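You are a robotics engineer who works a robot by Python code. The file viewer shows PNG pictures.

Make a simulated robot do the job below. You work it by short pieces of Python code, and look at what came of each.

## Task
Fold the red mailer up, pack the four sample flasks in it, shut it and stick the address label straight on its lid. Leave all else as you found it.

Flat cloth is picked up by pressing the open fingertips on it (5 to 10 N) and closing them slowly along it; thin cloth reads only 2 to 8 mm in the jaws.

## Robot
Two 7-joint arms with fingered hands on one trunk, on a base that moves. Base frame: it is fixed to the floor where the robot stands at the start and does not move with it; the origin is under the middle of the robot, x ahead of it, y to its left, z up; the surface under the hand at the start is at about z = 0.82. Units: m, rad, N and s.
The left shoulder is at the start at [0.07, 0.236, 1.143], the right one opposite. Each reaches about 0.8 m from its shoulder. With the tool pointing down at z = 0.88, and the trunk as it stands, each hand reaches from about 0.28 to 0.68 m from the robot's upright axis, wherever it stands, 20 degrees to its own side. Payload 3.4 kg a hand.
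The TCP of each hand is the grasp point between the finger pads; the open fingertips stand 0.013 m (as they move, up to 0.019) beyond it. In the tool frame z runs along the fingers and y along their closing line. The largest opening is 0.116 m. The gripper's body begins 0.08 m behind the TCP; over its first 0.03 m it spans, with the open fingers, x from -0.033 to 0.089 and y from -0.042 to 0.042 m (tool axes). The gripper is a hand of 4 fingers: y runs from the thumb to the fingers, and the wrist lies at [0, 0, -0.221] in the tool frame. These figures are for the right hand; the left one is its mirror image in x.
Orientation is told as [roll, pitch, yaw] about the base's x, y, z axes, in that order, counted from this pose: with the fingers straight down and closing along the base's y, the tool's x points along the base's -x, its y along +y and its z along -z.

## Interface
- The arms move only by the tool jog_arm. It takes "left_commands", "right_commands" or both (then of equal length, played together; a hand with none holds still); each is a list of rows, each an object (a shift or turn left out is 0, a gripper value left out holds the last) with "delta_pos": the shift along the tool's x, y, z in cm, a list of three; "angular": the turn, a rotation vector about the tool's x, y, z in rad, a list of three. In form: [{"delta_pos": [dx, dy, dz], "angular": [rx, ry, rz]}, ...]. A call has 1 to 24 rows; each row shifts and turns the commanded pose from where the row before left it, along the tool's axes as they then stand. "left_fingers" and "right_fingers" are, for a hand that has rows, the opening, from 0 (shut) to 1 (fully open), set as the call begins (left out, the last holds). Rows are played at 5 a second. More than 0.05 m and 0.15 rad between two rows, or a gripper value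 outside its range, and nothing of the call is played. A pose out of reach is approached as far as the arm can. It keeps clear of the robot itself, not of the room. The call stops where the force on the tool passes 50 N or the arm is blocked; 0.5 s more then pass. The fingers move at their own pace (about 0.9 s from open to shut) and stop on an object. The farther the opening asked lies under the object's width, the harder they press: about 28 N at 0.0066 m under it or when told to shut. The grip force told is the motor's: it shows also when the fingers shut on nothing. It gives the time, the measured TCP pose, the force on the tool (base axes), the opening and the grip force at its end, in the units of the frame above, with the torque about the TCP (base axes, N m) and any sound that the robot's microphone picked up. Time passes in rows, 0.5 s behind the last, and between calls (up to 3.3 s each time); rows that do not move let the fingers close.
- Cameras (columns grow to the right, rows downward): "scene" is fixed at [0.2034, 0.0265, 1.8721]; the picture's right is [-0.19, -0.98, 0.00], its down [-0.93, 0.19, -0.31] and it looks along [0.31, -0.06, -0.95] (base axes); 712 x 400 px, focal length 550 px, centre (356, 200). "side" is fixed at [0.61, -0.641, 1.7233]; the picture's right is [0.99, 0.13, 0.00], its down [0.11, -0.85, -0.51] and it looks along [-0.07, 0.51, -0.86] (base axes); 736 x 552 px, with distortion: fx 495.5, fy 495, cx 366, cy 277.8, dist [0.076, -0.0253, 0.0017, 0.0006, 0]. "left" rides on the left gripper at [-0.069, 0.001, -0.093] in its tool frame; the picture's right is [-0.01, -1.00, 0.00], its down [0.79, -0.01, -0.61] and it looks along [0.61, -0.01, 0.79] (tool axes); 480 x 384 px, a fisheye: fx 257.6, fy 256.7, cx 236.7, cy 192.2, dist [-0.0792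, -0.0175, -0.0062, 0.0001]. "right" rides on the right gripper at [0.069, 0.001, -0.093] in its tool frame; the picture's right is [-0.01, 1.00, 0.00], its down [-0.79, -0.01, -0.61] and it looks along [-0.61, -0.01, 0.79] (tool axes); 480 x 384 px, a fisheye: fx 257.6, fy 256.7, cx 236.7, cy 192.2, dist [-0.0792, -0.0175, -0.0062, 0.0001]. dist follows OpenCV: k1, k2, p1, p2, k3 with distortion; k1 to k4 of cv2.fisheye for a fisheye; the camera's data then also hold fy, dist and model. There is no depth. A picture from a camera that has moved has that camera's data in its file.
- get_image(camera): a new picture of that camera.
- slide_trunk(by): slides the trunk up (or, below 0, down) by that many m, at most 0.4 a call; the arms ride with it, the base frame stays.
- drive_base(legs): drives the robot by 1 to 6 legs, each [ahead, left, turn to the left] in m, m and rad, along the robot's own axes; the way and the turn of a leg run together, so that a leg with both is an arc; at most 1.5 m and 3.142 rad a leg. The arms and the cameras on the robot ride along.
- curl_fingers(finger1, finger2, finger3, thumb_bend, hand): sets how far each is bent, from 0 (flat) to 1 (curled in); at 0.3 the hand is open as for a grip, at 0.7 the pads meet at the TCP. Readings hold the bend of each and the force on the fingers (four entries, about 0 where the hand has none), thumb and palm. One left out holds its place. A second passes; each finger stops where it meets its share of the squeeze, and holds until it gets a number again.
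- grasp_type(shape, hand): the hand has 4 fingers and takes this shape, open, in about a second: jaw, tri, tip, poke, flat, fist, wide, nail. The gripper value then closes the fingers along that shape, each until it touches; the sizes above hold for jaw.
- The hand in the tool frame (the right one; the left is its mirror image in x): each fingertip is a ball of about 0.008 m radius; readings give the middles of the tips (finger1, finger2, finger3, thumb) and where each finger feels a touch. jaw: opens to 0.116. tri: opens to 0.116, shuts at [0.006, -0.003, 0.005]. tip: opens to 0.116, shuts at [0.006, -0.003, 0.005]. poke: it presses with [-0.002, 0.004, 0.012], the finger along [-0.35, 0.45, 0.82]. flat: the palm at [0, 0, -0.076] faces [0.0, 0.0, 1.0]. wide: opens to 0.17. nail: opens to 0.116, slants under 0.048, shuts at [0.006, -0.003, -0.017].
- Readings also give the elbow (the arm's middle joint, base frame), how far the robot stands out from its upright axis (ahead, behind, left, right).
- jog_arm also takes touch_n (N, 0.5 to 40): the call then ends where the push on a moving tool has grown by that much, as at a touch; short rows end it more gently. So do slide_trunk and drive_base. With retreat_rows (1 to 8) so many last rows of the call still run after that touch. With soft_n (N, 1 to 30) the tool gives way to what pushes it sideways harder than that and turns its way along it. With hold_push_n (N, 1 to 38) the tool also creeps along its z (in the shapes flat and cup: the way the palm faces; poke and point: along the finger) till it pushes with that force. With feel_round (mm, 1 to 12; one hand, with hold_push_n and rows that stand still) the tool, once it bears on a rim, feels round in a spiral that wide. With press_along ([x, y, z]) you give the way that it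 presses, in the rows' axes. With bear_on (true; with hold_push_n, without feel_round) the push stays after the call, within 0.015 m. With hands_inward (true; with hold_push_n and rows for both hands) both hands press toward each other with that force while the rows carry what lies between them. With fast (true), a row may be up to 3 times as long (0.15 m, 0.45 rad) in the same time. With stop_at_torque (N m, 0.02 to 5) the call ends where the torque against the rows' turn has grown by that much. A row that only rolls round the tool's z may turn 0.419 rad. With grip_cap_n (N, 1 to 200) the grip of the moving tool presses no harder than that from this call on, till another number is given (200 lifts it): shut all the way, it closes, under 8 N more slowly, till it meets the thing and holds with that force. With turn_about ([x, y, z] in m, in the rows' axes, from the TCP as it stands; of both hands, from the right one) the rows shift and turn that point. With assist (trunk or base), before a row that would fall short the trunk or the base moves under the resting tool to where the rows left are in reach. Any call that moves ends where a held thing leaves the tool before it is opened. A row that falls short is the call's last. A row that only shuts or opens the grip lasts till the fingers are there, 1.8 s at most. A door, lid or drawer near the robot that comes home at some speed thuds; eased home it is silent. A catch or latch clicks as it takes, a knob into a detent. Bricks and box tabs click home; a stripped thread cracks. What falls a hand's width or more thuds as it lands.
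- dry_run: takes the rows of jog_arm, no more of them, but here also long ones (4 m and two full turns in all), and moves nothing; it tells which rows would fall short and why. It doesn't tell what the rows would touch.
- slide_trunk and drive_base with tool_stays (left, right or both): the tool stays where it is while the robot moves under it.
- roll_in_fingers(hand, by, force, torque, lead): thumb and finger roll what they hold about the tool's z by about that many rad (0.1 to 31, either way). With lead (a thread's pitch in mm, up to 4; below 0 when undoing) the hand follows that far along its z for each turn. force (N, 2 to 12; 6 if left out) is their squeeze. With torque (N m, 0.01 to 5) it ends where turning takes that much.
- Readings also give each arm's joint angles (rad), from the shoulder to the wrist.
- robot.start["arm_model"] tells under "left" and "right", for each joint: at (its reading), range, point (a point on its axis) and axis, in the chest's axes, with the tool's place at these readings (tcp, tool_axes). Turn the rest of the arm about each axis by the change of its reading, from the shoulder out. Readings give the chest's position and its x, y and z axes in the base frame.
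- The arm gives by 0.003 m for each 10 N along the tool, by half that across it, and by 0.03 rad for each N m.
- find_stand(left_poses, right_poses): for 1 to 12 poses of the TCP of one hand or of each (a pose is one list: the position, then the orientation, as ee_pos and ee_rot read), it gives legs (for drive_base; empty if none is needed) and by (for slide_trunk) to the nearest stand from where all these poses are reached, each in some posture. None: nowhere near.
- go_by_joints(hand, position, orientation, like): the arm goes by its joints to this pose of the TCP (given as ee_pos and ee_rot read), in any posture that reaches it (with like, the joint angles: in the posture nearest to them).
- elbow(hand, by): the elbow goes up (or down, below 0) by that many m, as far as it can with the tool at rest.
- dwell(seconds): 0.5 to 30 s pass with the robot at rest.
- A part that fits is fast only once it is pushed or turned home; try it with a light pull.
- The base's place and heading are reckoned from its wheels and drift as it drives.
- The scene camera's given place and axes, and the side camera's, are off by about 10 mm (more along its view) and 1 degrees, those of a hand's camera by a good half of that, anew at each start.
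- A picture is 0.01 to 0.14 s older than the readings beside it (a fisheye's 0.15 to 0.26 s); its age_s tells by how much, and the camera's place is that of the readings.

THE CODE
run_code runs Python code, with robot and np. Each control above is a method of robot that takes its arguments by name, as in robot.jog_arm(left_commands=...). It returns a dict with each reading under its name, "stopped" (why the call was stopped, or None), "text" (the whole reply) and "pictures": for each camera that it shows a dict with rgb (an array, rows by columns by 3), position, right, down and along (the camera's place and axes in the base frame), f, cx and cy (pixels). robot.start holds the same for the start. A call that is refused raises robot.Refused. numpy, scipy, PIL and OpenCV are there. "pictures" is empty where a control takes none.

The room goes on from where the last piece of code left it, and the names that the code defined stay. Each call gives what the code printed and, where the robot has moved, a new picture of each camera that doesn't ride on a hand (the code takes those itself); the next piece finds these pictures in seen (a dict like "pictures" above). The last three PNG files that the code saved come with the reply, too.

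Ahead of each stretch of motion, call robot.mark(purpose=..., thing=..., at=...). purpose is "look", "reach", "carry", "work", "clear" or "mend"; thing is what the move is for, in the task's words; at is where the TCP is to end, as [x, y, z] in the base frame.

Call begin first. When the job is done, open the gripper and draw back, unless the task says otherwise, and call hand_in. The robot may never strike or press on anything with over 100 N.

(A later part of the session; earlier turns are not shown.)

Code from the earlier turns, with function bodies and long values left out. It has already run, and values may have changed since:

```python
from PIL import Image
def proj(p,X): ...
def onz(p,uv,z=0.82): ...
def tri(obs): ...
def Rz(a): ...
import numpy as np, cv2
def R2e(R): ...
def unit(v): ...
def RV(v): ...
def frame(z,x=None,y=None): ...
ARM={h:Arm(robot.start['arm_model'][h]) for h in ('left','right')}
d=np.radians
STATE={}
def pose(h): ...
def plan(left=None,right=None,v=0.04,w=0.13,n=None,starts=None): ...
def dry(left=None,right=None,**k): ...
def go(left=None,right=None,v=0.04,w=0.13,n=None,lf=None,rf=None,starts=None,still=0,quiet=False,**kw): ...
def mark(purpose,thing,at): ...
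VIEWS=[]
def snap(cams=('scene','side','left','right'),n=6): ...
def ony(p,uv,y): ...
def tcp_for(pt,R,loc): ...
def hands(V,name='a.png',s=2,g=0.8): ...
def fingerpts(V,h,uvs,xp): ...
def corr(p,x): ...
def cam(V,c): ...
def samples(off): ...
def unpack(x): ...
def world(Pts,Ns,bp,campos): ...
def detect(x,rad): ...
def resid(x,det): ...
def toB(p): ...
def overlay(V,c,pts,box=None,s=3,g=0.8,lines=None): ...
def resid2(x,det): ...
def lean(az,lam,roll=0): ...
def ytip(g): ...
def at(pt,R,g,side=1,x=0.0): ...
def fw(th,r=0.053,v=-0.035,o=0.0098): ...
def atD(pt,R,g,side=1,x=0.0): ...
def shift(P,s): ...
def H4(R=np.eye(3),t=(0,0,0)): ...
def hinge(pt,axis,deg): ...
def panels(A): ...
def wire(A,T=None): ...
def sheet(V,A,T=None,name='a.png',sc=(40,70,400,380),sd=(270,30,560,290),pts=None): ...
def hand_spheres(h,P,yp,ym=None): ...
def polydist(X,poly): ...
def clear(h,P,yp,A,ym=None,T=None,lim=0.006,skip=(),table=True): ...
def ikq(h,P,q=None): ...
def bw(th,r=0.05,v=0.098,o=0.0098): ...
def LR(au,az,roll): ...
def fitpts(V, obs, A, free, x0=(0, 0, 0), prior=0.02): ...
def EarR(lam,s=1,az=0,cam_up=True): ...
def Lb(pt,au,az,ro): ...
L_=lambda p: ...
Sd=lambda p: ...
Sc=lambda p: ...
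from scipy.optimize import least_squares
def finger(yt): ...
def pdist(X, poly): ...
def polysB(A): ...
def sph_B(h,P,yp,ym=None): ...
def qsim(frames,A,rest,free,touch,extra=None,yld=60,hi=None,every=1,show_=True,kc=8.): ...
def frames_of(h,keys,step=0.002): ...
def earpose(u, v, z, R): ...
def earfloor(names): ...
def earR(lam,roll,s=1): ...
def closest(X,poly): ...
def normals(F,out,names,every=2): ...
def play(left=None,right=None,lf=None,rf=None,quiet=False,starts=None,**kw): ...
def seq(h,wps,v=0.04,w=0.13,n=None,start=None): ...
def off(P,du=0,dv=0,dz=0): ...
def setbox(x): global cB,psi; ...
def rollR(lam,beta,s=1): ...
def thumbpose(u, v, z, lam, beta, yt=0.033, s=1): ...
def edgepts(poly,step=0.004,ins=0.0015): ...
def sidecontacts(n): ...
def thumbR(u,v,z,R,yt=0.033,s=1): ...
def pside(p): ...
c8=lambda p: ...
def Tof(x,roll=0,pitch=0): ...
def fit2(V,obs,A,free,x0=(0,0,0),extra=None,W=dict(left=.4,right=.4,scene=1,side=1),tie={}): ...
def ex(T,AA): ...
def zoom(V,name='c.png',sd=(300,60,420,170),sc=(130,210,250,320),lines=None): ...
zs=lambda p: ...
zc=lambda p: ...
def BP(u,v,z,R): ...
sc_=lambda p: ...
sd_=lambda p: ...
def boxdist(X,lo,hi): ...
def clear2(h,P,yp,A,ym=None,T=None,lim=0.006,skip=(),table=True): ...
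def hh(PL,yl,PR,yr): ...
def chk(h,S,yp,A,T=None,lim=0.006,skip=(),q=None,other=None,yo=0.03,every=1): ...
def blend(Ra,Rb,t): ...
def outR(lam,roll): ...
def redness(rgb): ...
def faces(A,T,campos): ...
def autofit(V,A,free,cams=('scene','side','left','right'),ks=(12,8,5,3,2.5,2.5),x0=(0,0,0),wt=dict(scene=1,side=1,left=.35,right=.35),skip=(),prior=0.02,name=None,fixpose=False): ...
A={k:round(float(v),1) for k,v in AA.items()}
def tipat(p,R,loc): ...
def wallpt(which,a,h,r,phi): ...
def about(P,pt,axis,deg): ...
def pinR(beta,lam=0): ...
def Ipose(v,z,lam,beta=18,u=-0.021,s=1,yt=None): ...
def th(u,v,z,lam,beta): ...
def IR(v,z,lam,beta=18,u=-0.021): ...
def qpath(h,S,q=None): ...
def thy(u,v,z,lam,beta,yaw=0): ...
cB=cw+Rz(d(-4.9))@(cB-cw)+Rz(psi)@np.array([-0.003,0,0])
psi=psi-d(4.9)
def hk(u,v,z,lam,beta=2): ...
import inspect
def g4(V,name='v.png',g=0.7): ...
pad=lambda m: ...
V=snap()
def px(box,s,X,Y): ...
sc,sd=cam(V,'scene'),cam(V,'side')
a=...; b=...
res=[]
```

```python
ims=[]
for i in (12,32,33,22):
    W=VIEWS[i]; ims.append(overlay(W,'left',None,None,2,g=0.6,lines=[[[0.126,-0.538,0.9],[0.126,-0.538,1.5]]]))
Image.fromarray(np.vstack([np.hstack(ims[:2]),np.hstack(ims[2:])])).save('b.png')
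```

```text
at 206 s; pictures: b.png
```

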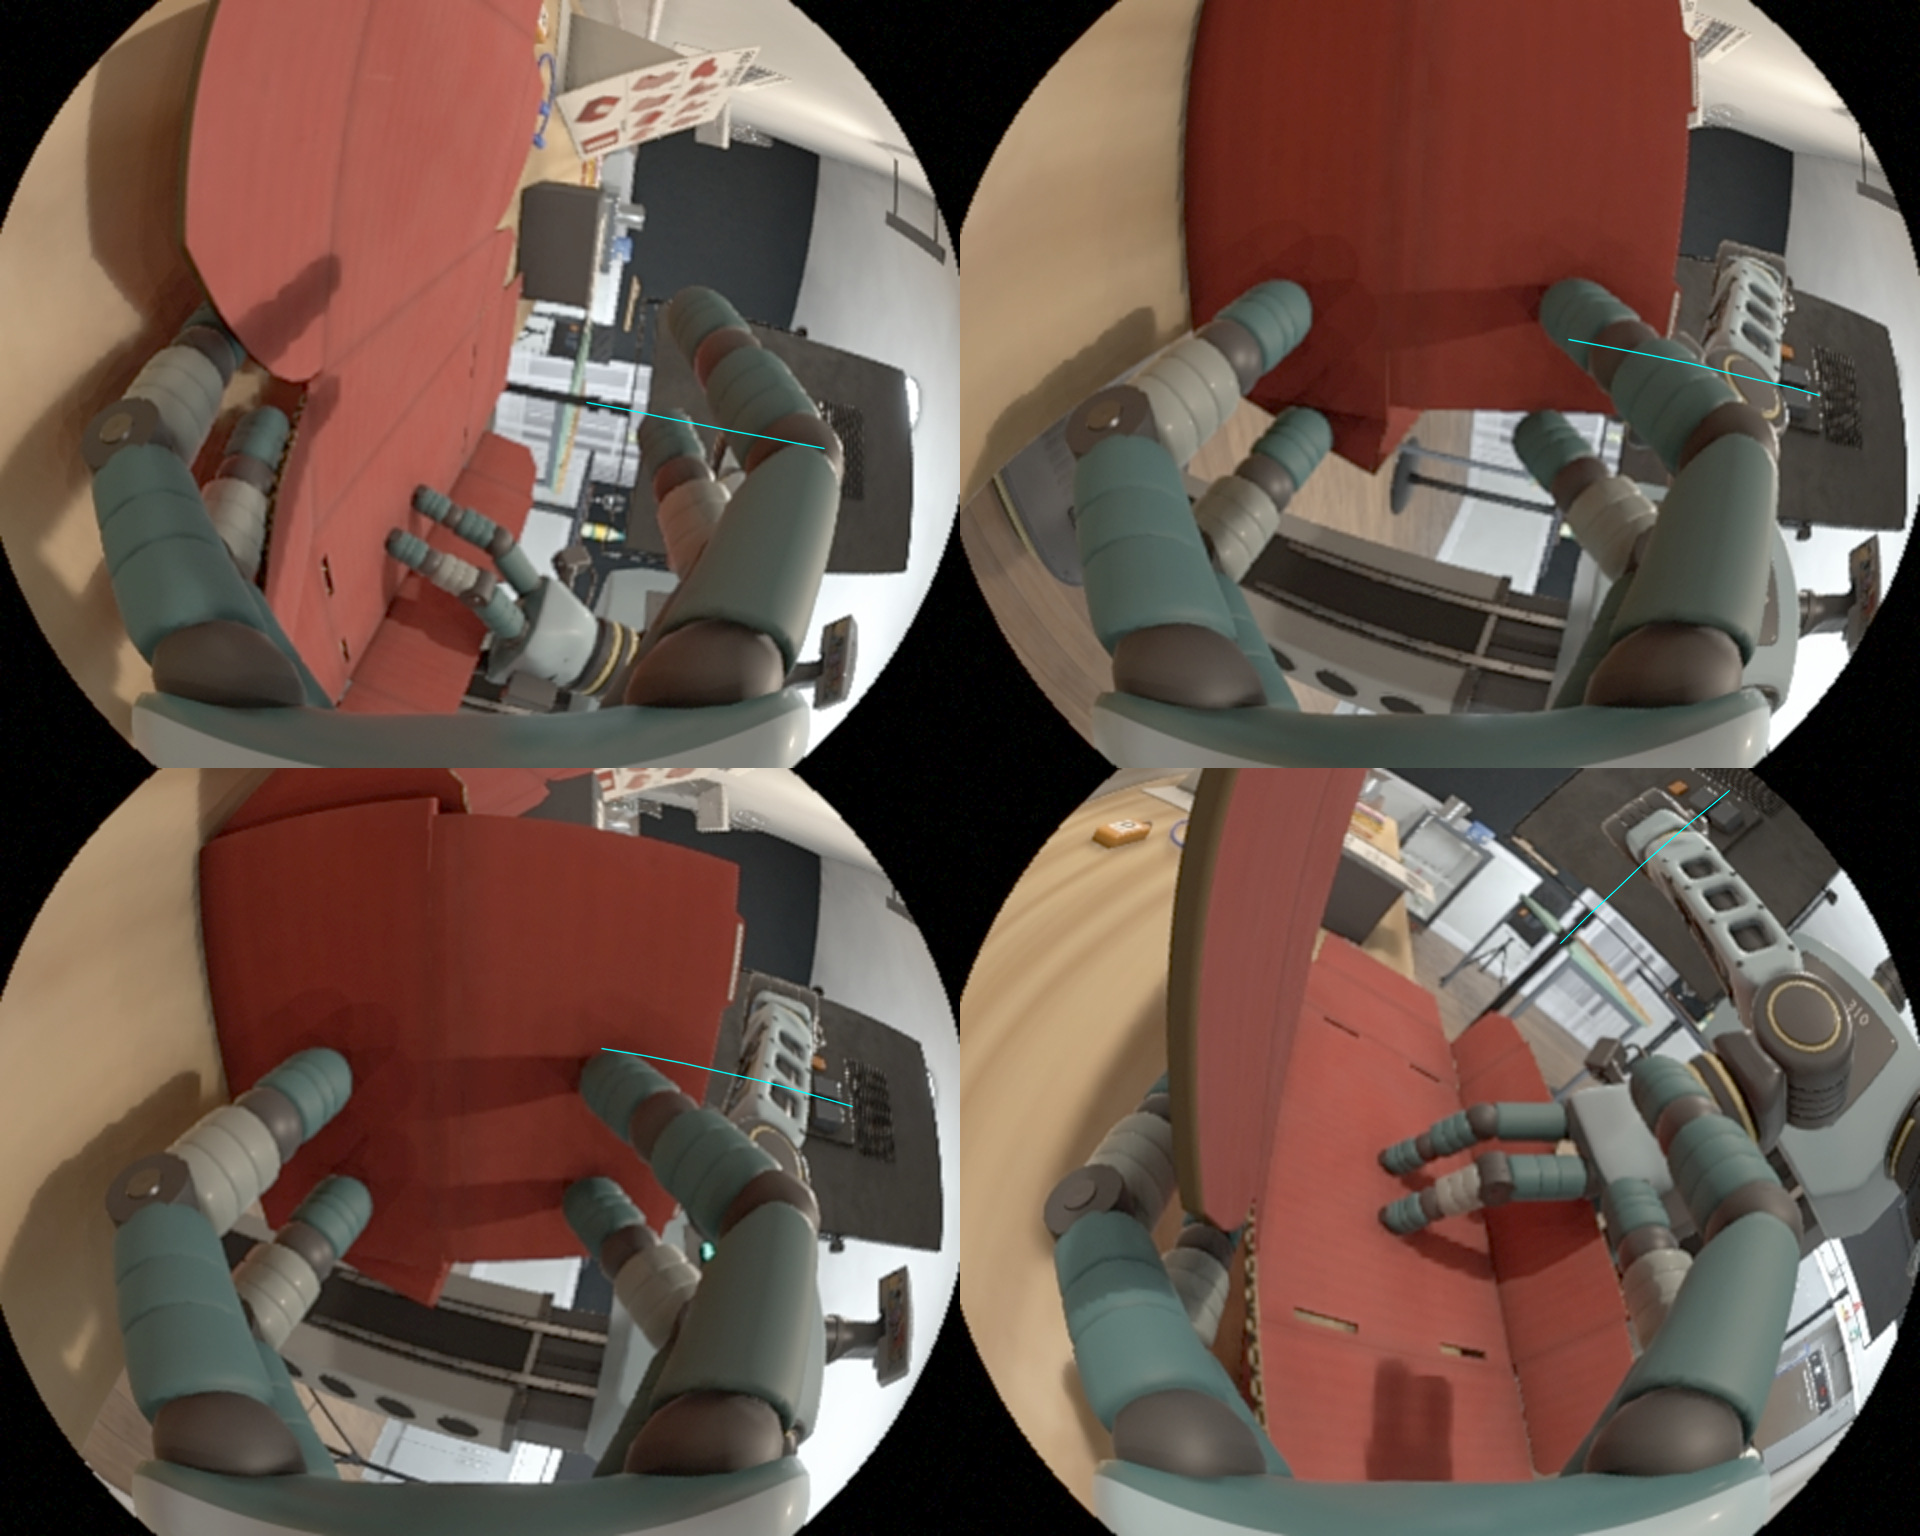

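```python
c12,c32,c33,c22=[cam(VIEWS[i],'left') for i in (12,32,33,22)]
h2=lambda a,b:(a/2-.5,b/2-.5)
obs=[(c12,h2(905,377),(1,1)),(c12,h2(908,572),(-1,1)),(c32,h2(928,327),(1,1)),(c32,h2(945,527),(-1,1)),(c33,h2(922,1042-768),(1,1)),(c33,h2(941,1249-768),(-1,1)),(c22,h2(552,77),(1,-1)),(c12,h2(660,298),(1,-1)),(sd,(12,272),(-1,-1))]
def rect(p,a,b):
    cx,cy,cz,yaw,tilt,w,h=p; e=np.array([np.cos(yaw),np.sin(yaw),0]); n=np.array([-np.sin(yaw),np.cos(yaw),0]); up=np.array([0,0,np.cos(tilt)])+n*np.sin(tilt)
    return np.array([cx,cy,cz])+a*w*e+b*h*up
def f(p):
    r=[(proj(c,rect(p,*k)[None])[0]-np.array(uv)) for c,uv,k in obs]
    r=list(np.concatenate(r))
    for uv in [(42,443),(58,551)]:
        L=proj(sd,np.array([rect(p,t,-1) for t in np.linspace(-1,1,200)])); r.append(np.linalg.norm(L-np.array(uv),axis=1).min())
    r+= [(p[0]-0.126)/0.01,(p[1]+0.538)/0.01]
    return np.array(r)
s=least_squares(f,[0.126,-0.538,1.4,-1.0,0,0.3,0.3],diff_step=1e-3); print(s.x.round(3),s.fun.round(1))
PANEL=s.x
for k in[(-1,-1),(1,-1),(1,1),(-1,1)]: print(k,rect(s.x,*k).round(3))
L=[[rect(s.x,*k) for k in[(-1,-1),(1,-1),(1,1),(-1,1),(-1,-1)]]]
ims=[overlay(VIEWS[i],'left',None,None,2,g=0.6,lines=L) for i in (12,22)]
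Image.fromarray(np.hstack(ims)).save('b.png')
```

```text
[ 0.137 -0.525  1.438 -0.978 -0.01   0.289  0.424] [-0.3 -2.  -0.6 -1.1 -0.   1.3  0.1  0.3 -0.2  1.4  0.5 -0.  -0.3 -4.7
 -4.4  2.5 -0.1 -0.1  1.   0.6  1.1  1.3]
(-1, -1) [-0.021 -0.284  1.014]
(1, -1) [ 0.301 -0.762  1.014]
(1, 1) [ 0.295 -0.767  1.862]
(-1, 1) [-0.028 -0.288  1.862]
at 206 s; pictures: b.png
```

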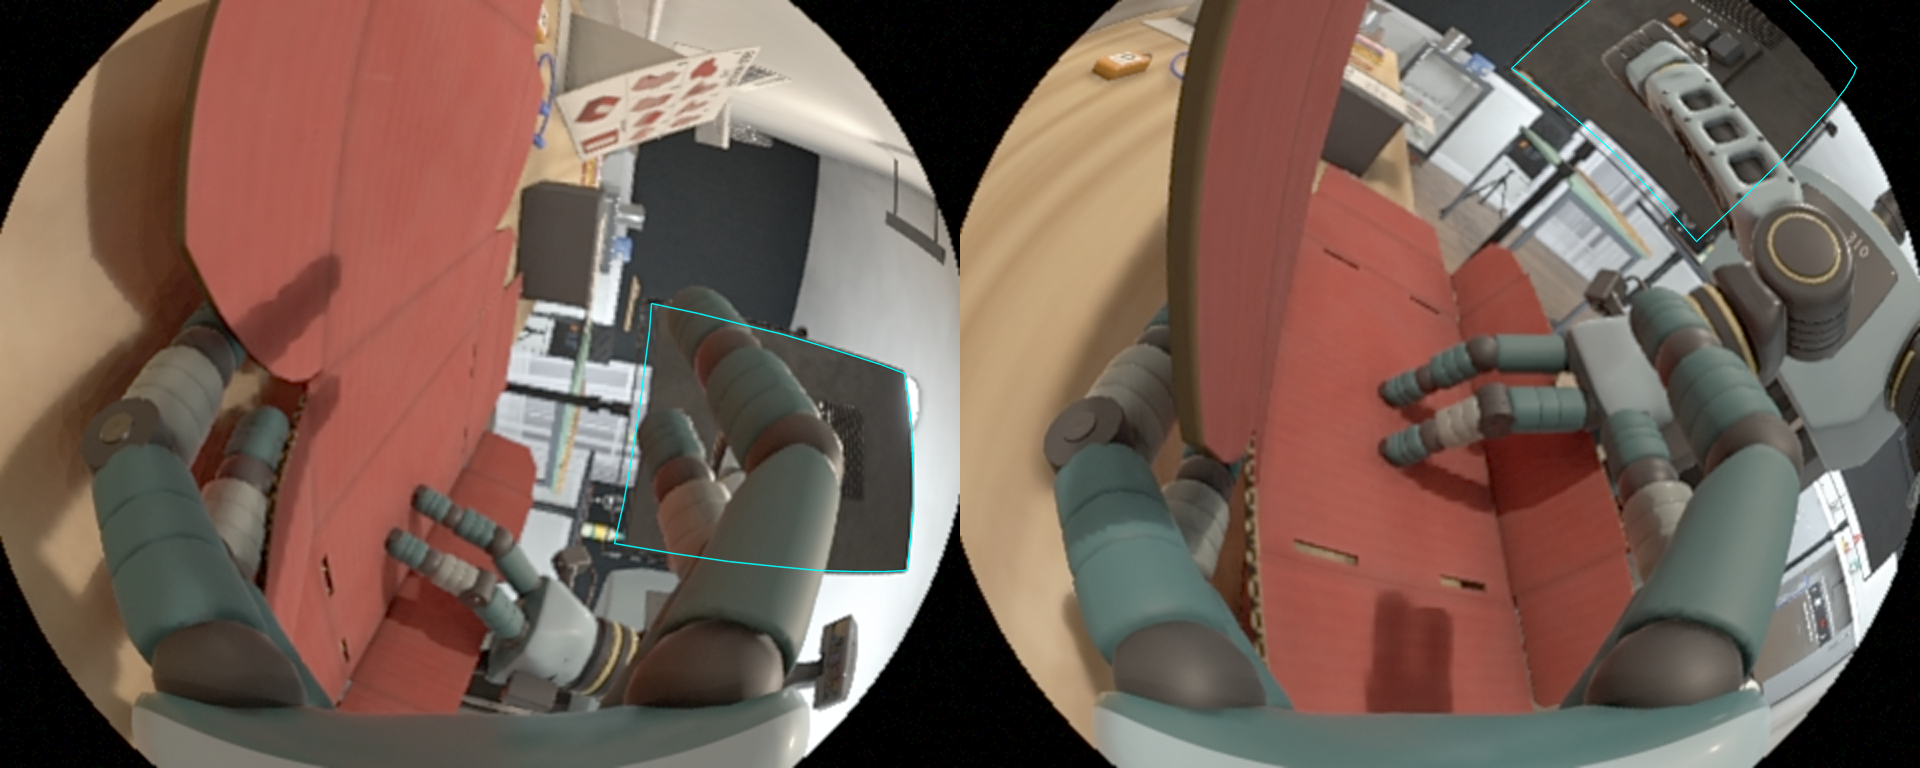

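```python
def gripR(camdir,beta,h,lam=0):
    # hand straight down, camera toward yaw camdir (deg), leaning so that it points beta toward the camera side
    c=np.array([np.cos(d(camdir)),np.sin(d(camdir)),0]); z=np.array([0,0,-1.])*np.cos(d(beta))+c*np.sin(d(beta))
    R=frame(z,x=c if h=='right' else -c)
    return R@RV([d(lam),0,0])
pl=lambda P:[float(v) for v in np.r_[P[0],R2e(P[1])]]
for beta in (10,25,40):
    P=(np.array([0.658,-0.836,0.834]),gripR(-103,beta,'right'))
    r=robot.find_stand(right_poses=[pl(P)]); print(beta,r['text'][:300])
PB=(np.array([0.821,0.4914,0.834]),gripR(93.6,10,'left')); PA=(np.array([0.7389,0.5399,0.834]),gripR(111.6,10,'left')); PD=(np.array([0.7741,-0.0069,0.834]),gripR(-102,10,'right'))
PB2=(PB[0],gripR(-86.4,10,'left')); PA2=(PA[0],gripR(-68.4,10,'left'))
for n,k in (('B',dict(left_poses=[pl(PB)])),('B2',dict(left_poses=[pl(PB2)])),('A',dict(left_poses=[pl(PA)])),('D',dict(right_poses=[pl(PD)])),('all',dict(left_poses=[pl(PB),pl(PA)],right_poses=[pl(PD)]))):
    print(n,robot.find_stand(**k)['text'][:300])
```

```text
10 legs: [[0.15, -1.2, 0.0], [0.0, 0.0, 1.047]]
by: -0.1
25 legs: None
by: None
40 legs: None
by: None
B legs: [[0.075, 0.3, 0.0], [0.0, 0.0, -1.047]]
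by: -0.1
B2 legs: [[0.075, 0.3, 0.0], [0.0, 0.0, -1.047]]
by: -0.1
A legs: [[0.075, 0.225, 0.0], [0.0, 0.0, -0.524]]
by: -0.1
D legs: [[0.075, 0.0, 0.0], [0.0, 0.0, 1.047]]
by: 0.0
all legs: None
by: None
at 206 s; pictures: scene, side
```

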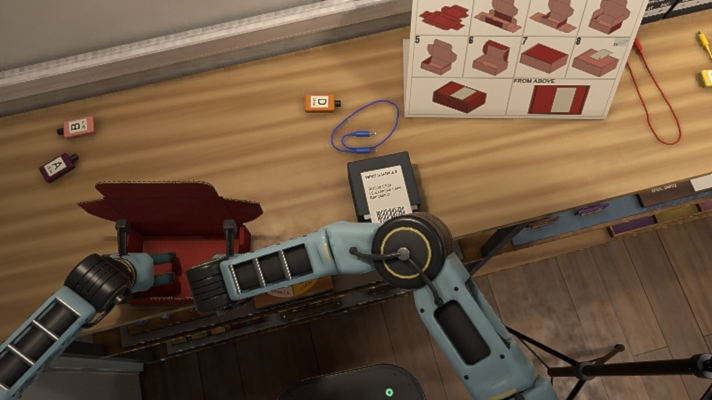

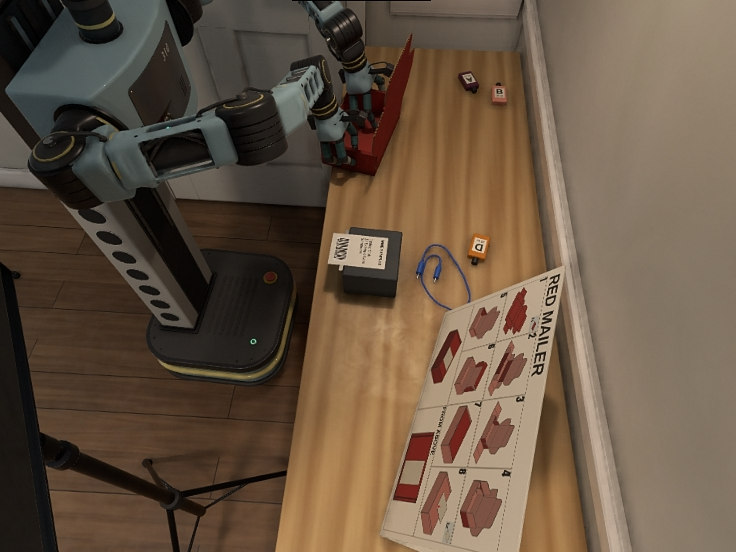

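```python
bx,by,bh=STATE['robot x, y, heading']
def rr(hx,hy,r,z,c=(0,0),base=None):
    b=base or (bx,by,bh); P=[]
    for (sx,sy),a0 in zip([(1,1),(-1,1),(-1,-1),(1,-1)],[0,90,180,270]):
        for a in np.linspace(a0,a0+90,6): P.append([c[0]+sx*(hx-r)+r*np.cos(d(a)),c[1]+sy*(hy-r)+r*np.sin(d(a)),z])
    P=np.array(P+P[:1]); return P@Rz(b[2]).T+[b[0],b[1],0]
for z in (0.2,0.25,0.3):
    print(z,[ (onz(sd,(a/3-.5,120+b/3-.5),z)-[bx,by,0]).round(3).tolist() for a,b in [(441,650),(700,748),(878,490),(700,392),(487,618),(583,625),(635,462)]])
print('led',tri([(sc,(389,392.5)),(sd,(760/3-.5,120+664/3-.5))])-[bx,by,0])
L=[rr(.25,.25,.13,0.05),rr(.25,.25,.13,0.2),rr(0.15,0.13,0.02,1.27,(-0.03,0))]
Image.fromarray(overlay(V,'side',None,(0,0,330,400),4,g=0.6,lines=L)).save('b.png')
```

```text
0.2 [[-0.228, -0.125, 0.2], [0.083, -0.203, 0.2], [0.206, 0.134, 0.2], [-0.038, 0.244, 0.2], [-0.192, -0.082, 0.2], [-0.084, -0.078, 0.2], [-0.088, 0.136, 0.2]]
0.25 [[-0.202, -0.144, 0.25], [0.099, -0.219, 0.25], [0.218, 0.106, 0.25], [-0.018, 0.213, 0.25], [-0.167, -0.102, 0.25], [-0.063, -0.098, 0.25], [-0.066, 0.109, 0.25]]
0.3 [[-0.175, -0.163, 0.3], [0.115, -0.236, 0.3], [0.23, 0.079, 0.3], [0.002, 0.182, 0.3], [-0.141, -0.123, 0.3], [-0.041, -0.119, 0.3], [-0.044, 0.081, 0.3]]
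led [ 0.13637148 -0.12072019  0.2500428 ]
at 206 s; pictures: b.png
```

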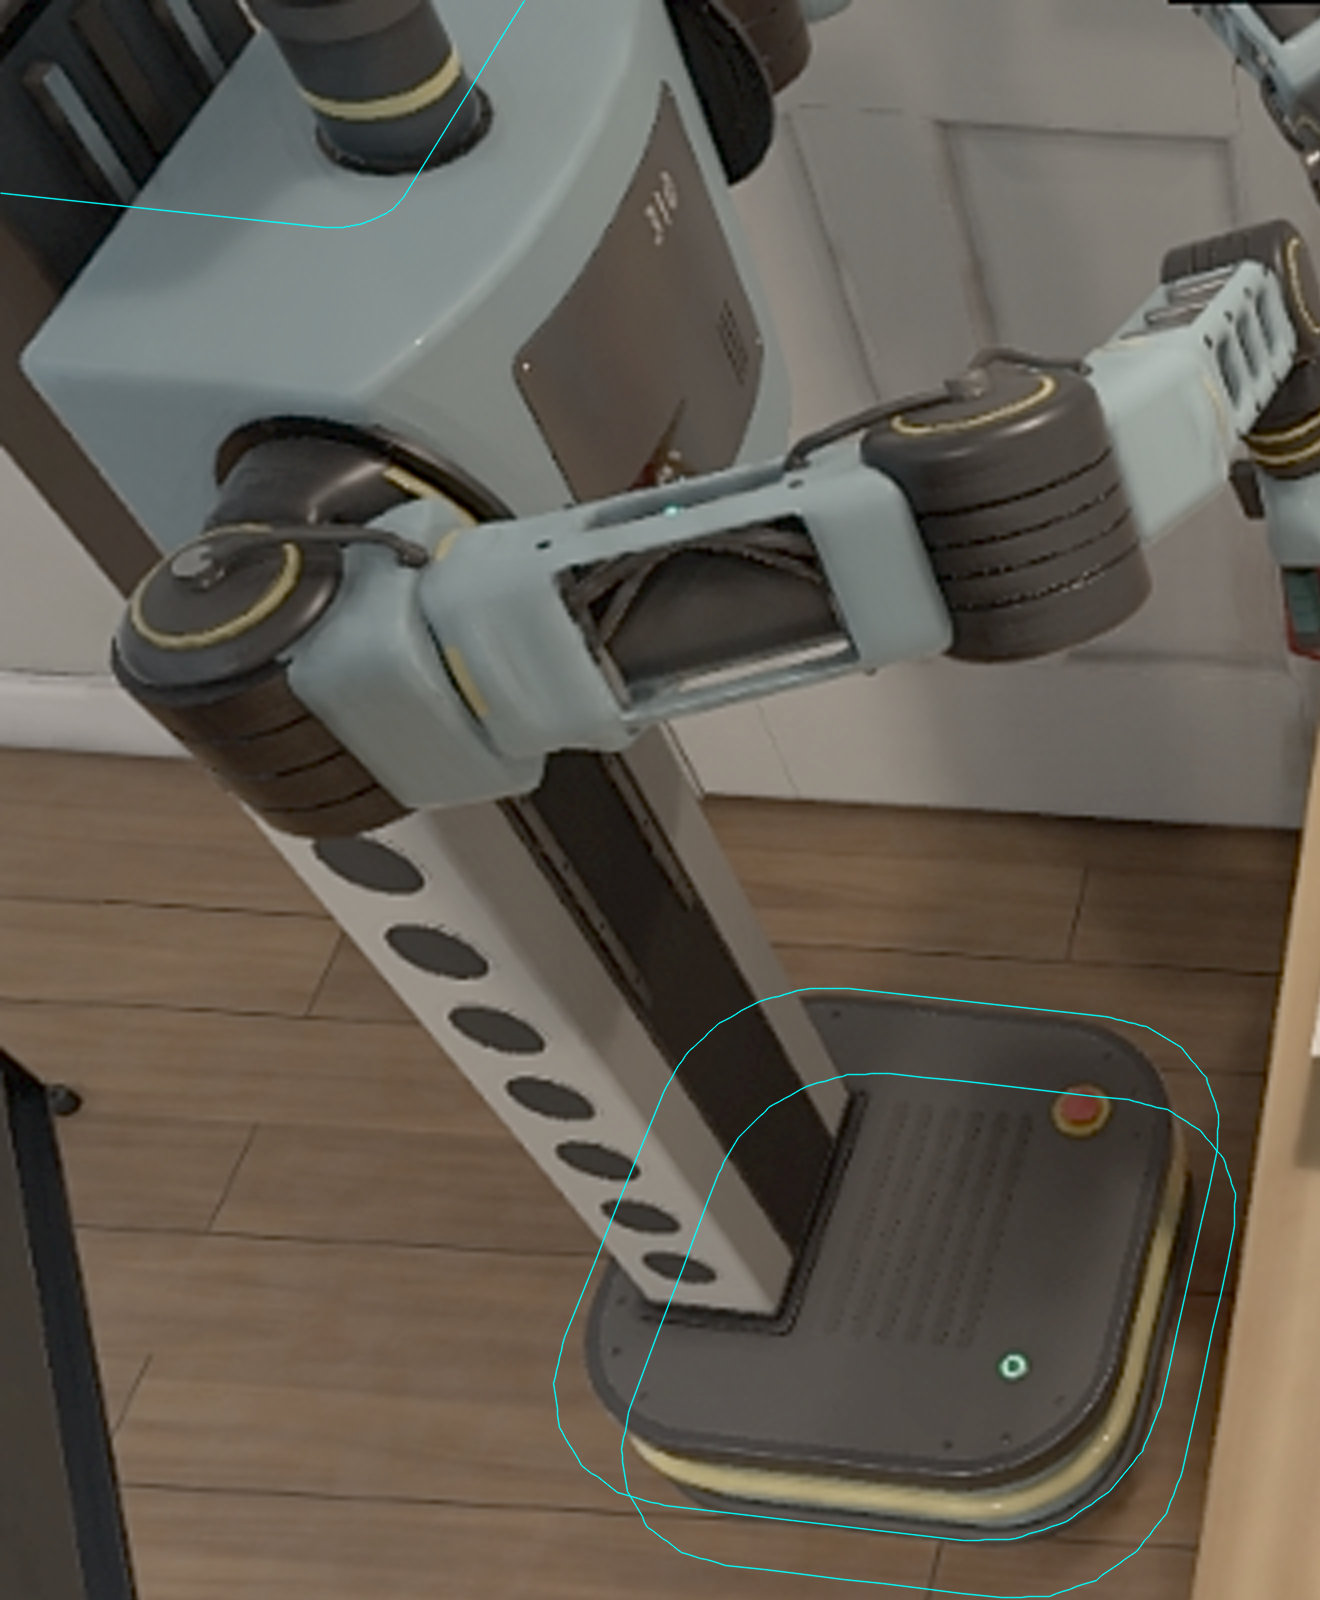

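```python
e1=tri([(sc,(405,116)),(sd,(446,309))]); e2=tri([(sc,(607,119)),(sd,(382,537))]); print(e1,e2)
cp=np.array(sc['position']); nrm=np.cross(onz(sc,(405,116),0.8)-cp,onz(sc,(411,0),0.8)-cp)
cs=np.array(sd['position']); dr=onz(sd,(565,266),0.8)-cs; e3=cs+dr*((cp-cs)@nrm)/(dr@nrm); print('top',e3)
lib9='''
def segpts(a,b,n=7): return np.linspace(a,b,n)
def armspheres(h,q,base=None,cz=None):
    if base is None: Cx=np.array(STATE['chest axes']).T; c0=np.array(STATE['chest position'])
    else: Cx=Rz(base[2]); c0=np.array([base[0],base[1]+0.002,cz or STATE['chest position'][2]])
    Pj=ARM[h].fk(q)[2]@Cx.T+c0
    X=np.vstack([segpts(Pj[1],Pj[3]),segpts(Pj[3],Pj[5])[1:]]); r=np.array([.07]+[.055]*5+[.07]+[.05]*5+[.06])
    return X,r,np.array(['sh']+['up']*5+['elb']+['fore']*5+['wr'])
def ikb(h,P,q,base=None,cz=None):
    if base is None: return ikq(h,P,q)
    Cx=Rz(base[2]); c0=np.array([base[0],base[1]+0.002,cz or STATE['chest position'][2]])
    q,e,Pj=ARM[h].ik(Cx.T@(P[0]-c0),Cx.T@P[1],STATE[h+'_joint angles'] if q is None else q,margin=0.01)
    return q,e,Cx@Pj[3]+c0,Cx@Pj[5]+c0
def room(X,r,N,lim=0.04):
    o=[]
    for k,dd in (('WALL',0.69-X[:,1]-r),('LEVER',boxdist(X,(0.17,0.645,1.0),(0.33,0.7,1.04))-r),('PANEL',pdist(X,PANELP)-r),('EASEL',pdist(X,EASEL)-r)):
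        if dd.min()<lim: o.append('%s-%s:%.0f'%(N[dd.argmin()],k,1000*dd.min()))
    return ' '.join(o)
def chk2(h,S,yp,A,T=None,lim=0.006,skip=(),q=None,other=None,yo=0.03,every=1,base=None,cz=None,held=None):
    for i,P in enumerate(S):
        b=base[i] if isinstance(base,list) else base; Ti=T[min(i,len(T)-1)] if isinstance(T,list) else T; Ai=A[min(i,len(A)-1)] if isinstance(A,list) else A
        q,e,el,wr=ikb(h,P,q,b,cz)
        if i%every and i!=len(S)-1: continue
        y=yp[min(i,len(yp)-1)] if isinstance(yp,list) else yp
        Xa,ra,Na=armspheres(h,q,b,cz); Xh,rh,Nh=hand_spheres(h,P,y); o=''
        if held is not None:
            Xf=held@P[1].T+P[0]; Xh=np.vstack([Xh,Xf]); rh=np.r_[rh,[0.009]*len(Xf)]; Nh=np.r_[Nh,['flask']*len(Xf)]
        for n,poly in wire(Ai,Ti).items():
            if n.startswith('slot'): continue
            dd=pdist(Xa,poly[:-1] if n!='front' else poly[[0,1,5,6]])-ra
            if dd.min()<0.025: o+=' %s-%s:%.0f'%(Na[dd.argmin()],n,1000*dd.min())
            if held is not None:
                dd=polydist(Xf,poly)-0.009
                if dd.min()<max(lim,0.01) and n!='floor': o+=' flask-%s:%.0f'%(n,1000*dd.min())
        o+=' '+room(np.vstack([Xa,Xh]),np.r_[ra,rh],np.r_[Na,Nh])
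        if other is not None:
            Q=other[min(i,len(other)-1)]; o+=' | '+(hh(P,y,Q,yo) if h=='left' else hh(Q,yo,P,y))
        print(i,P[0].round(3),'e%.0f'%(1000*e),'j',q[3:].round(2),'el',el.round(2),'|',clear2(h,P,y,Ai,T=Ti,lim=lim,skip=skip),'|',o)
    return q
def gripR(camdir,beta,h,lam=0):
    c=np.array([np.cos(d(camdir)),np.sin(d(camdir)),0]); z=np.array([0,0,-1.])*np.cos(d(beta))+c*np.sin(d(beta))
    return frame(z,x=c if h=='right' else -c)@RV([d(lam),0,0])
'''
open('/workdir/runs/start0/lib9.py','w').write(lib9); exec(lib9)
PANELP=np.array([rect(PANEL,*k) for k in[(-1,-1),(1,-1),(1,1),(-1,1)]]); EASEL=np.array([e1,e2,e2+e3-e1,e3])
# box carried by the right pinch
PR0=pose('right'); Tb0=H4(Rz(psi),cB); G=np.linalg.inv(H4(PR0[1],PR0[0]+[0,0,0.0012]))@Tb0
Tb1=H4(Rz(0.04),[0.56,0.16,0.823]); W=Tb1@np.linalg.inv(G); PR1=(W[:3,3],W[:3,:3]); PRu=(PR0[0]+[0,0,0.0012],PR0[1])
SR=seq('right',[PRu],n=2)+[PRu]*2+seq('right',[PR1],n=9,start=PRu)
Ts=[H4(P[1],P[0])@G for P in SR]
PL0=pose('left'); Lu=(PL0[0]+Rz(psi)@[-0.022,0.006,0.075],PL0[1])
SL=seq('left',[Lu],n=4); L2=(np.array([0.53,0.43,0.96]),gripR(-30,12,'left'))
SL+=seq('left',[L2],n=9,start=Lu)
chk2('left',SL,0.046,A,T=Ts,lim=0.012,other=SR,yo=0.011)
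chk2('right',SR,0.011,A,T=Ts,lim=0.004,every=3,skip=('sR','t1R','t2R','eFR','eBR'))
```

```text
[ 0.70834332 -0.1738005   0.83851718] [ 0.62355251 -0.58670667  0.82572234]
top [ 0.85825195 -0.20353473  1.0813552 ]
0 [0.493 0.379 0.852] e0 j [ 2.08 -1.97  1.13 -0.88] el [0.19 0.56 1.14] | f3t-floor:9 f2p-sL:12 f2p-t1L:12 f3t-table:10 |   | wrist/wrist:55
1 [0.486 0.382 0.878] e0 j [ 2.13 -1.91  1.19 -0.91] el [0.18 0.57 1.14] |  |   | wrist/wrist:58
2 [0.48  0.385 0.905] e0 j [ 2.16 -1.85  1.25 -0.94] el [0.17 0.57 1.15] |  |   | wrist/wrist:67
3 [0.476 0.387 0.92 ] e0 j [ 2.18 -1.81  1.28 -0.96] el [0.17 0.57 1.15] |  |   | wrist/wrist:73
4 [0.48  0.39  0.923] e0 j [ 2.15 -1.79  1.29 -1.01] el [0.17 0.57 1.15] |  |   | wrist/wrist:89
5 [0.487 0.395 0.928] e0 j [ 2.1  -1.74  1.3  -1.1 ] el [0.17 0.57 1.15] |  |   | wrist/wrist:117
6 [0.493 0.4   0.933] e0 j [ 2.05 -1.7   1.31 -1.19] el [0.17 0.57 1.15] |  |   | wrist/wrist:144
7 [0.5   0.406 0.938] e0 j [ 2.   -1.66  1.32 -1.27] el [0.18 0.57 1.15] |  |   | thp/palm:167
8 [0.506 0.411 0.943] e0 j [ 1.94 -1.62  1.34 -1.36] el [0.18 0.57 1.15] |  |   | thp/wrist:186
9 [0.513 0.416 0.947] e0 j [ 1.89 -1.58  1.35 -1.44] el [0.19 0.57 1.16] |  |   | thp/wrist:206
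10 [0.52  0.422 0.952] e0 j [ 1.83 -1.55  1.37 -1.52] el [0.19 0.56 1.16] |  |   | thp/wrist:228
11 [0.526 0.427 0.957] e0 j [ 1.77 -1.52  1.4  -1.6 ] el [0.2  0.56 1.16] |  |   | thp/wrist:249
12 [0.53 0.43 0.96] e0 j [ 1.73 -1.5   1.41 -1.65] el [0.2  0.56 1.16] |  |   | thp/wrist:263
0 [0.456 0.193 0.854] e0 j [ 1.4  -1.65  1.24  0.29] el [ 0.36 -0.08  1.18] |  |  
3 [0.456 0.194 0.855] e0 j [ 1.4  -1.64  1.24  0.28] el [ 0.36 -0.08  1.18] |  |  
6 [0.489 0.151 0.855] e0 j [ 1.48 -1.67  1.18  0.15] el [ 0.37 -0.12  1.18] |  |  
9 [0.527 0.101 0.855] e0 j [ 1.53 -1.68  1.1  -0.04] el [ 0.37 -0.16  1.19] |  |  
12 [0.56  0.058 0.855] e0 j [ 1.52 -1.67  1.04 -0.24] el [ 0.37 -0.2   1.19] |  |
at 206 s; pictures: none, as the robot has not moved
```

```python
PRu=(PR0[0]+[0,0,0.002],PR0[1]); PR1=(W[:3,3]+[0,0,0.0008],W[:3,:3])
SR=seq('right',[PRu],n=2)+[PRu]*2+seq('right',[PR1],n=9,start=PRu)
mark('carry','red mailer',PR1[0])
r=play(left=SL,right=SR,lf=0.33,rf=0,grip_cap_n=20)
V=snap()
cB=np.array([0.56,0.16,0.823]); psi=0.04
x,T,AA=autofit(V,A,['back','lid'],name='a.png')
```

```text
13 rows
t 209.8 stopped None base [0.0315, 0.0673, -0.003] chest [0.0329, 0.0704, 1.1433]
  left pos [0.532, 0.4298, 0.9623] rot [0.0, -0.208, -0.529] F [0.6, 0.8, -0.6] M [-0.04, 0.02, -0.01] gap 0.0558 gf 0.1 ff [0.0, 0.0, 0.0, 0.0, 0.1, 0.1]
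     q [1.691, 1.283, -1.604, 1.742, -1.513, 1.44, -1.641] elbow [0.2053, 0.5603, 1.1593]
  right pos [0.5608, 0.0625, 0.8538] rot [-0.009, 0.309, -3.093] F [0.1, 2.1, 4.0] M [0.0, -0.02, 0.03] gap 0.0167 gf 20.7 ff [12.9, 12.9, 12.6, 0.0, 15.1, 0.1]
     q [1.775, 0.204, -2.059, 1.531, -1.663, 1.033, -0.239] elbow [0.3701, -0.1968, 1.1862]
  > right_touch: [[0.0192, 0.0033, 0.0025], [-0.0181, 0.0035, 0.0013], [-0.0201, -0.0066, 0.0027], [0.0184, -0.0059, 0.002]]
  > left joints allow a turn about the tool's z of: [1.222, -4.538]
  > right joints allow a turn about the tool's z of: [3.316, -2.618]
pose [ 0.002   0.0086 -0.0255] {'back': 84.3, 'lid': 1.8} n 787 med 0.31
at 210 s; pictures: scene, side, a.png, h_a.png
```

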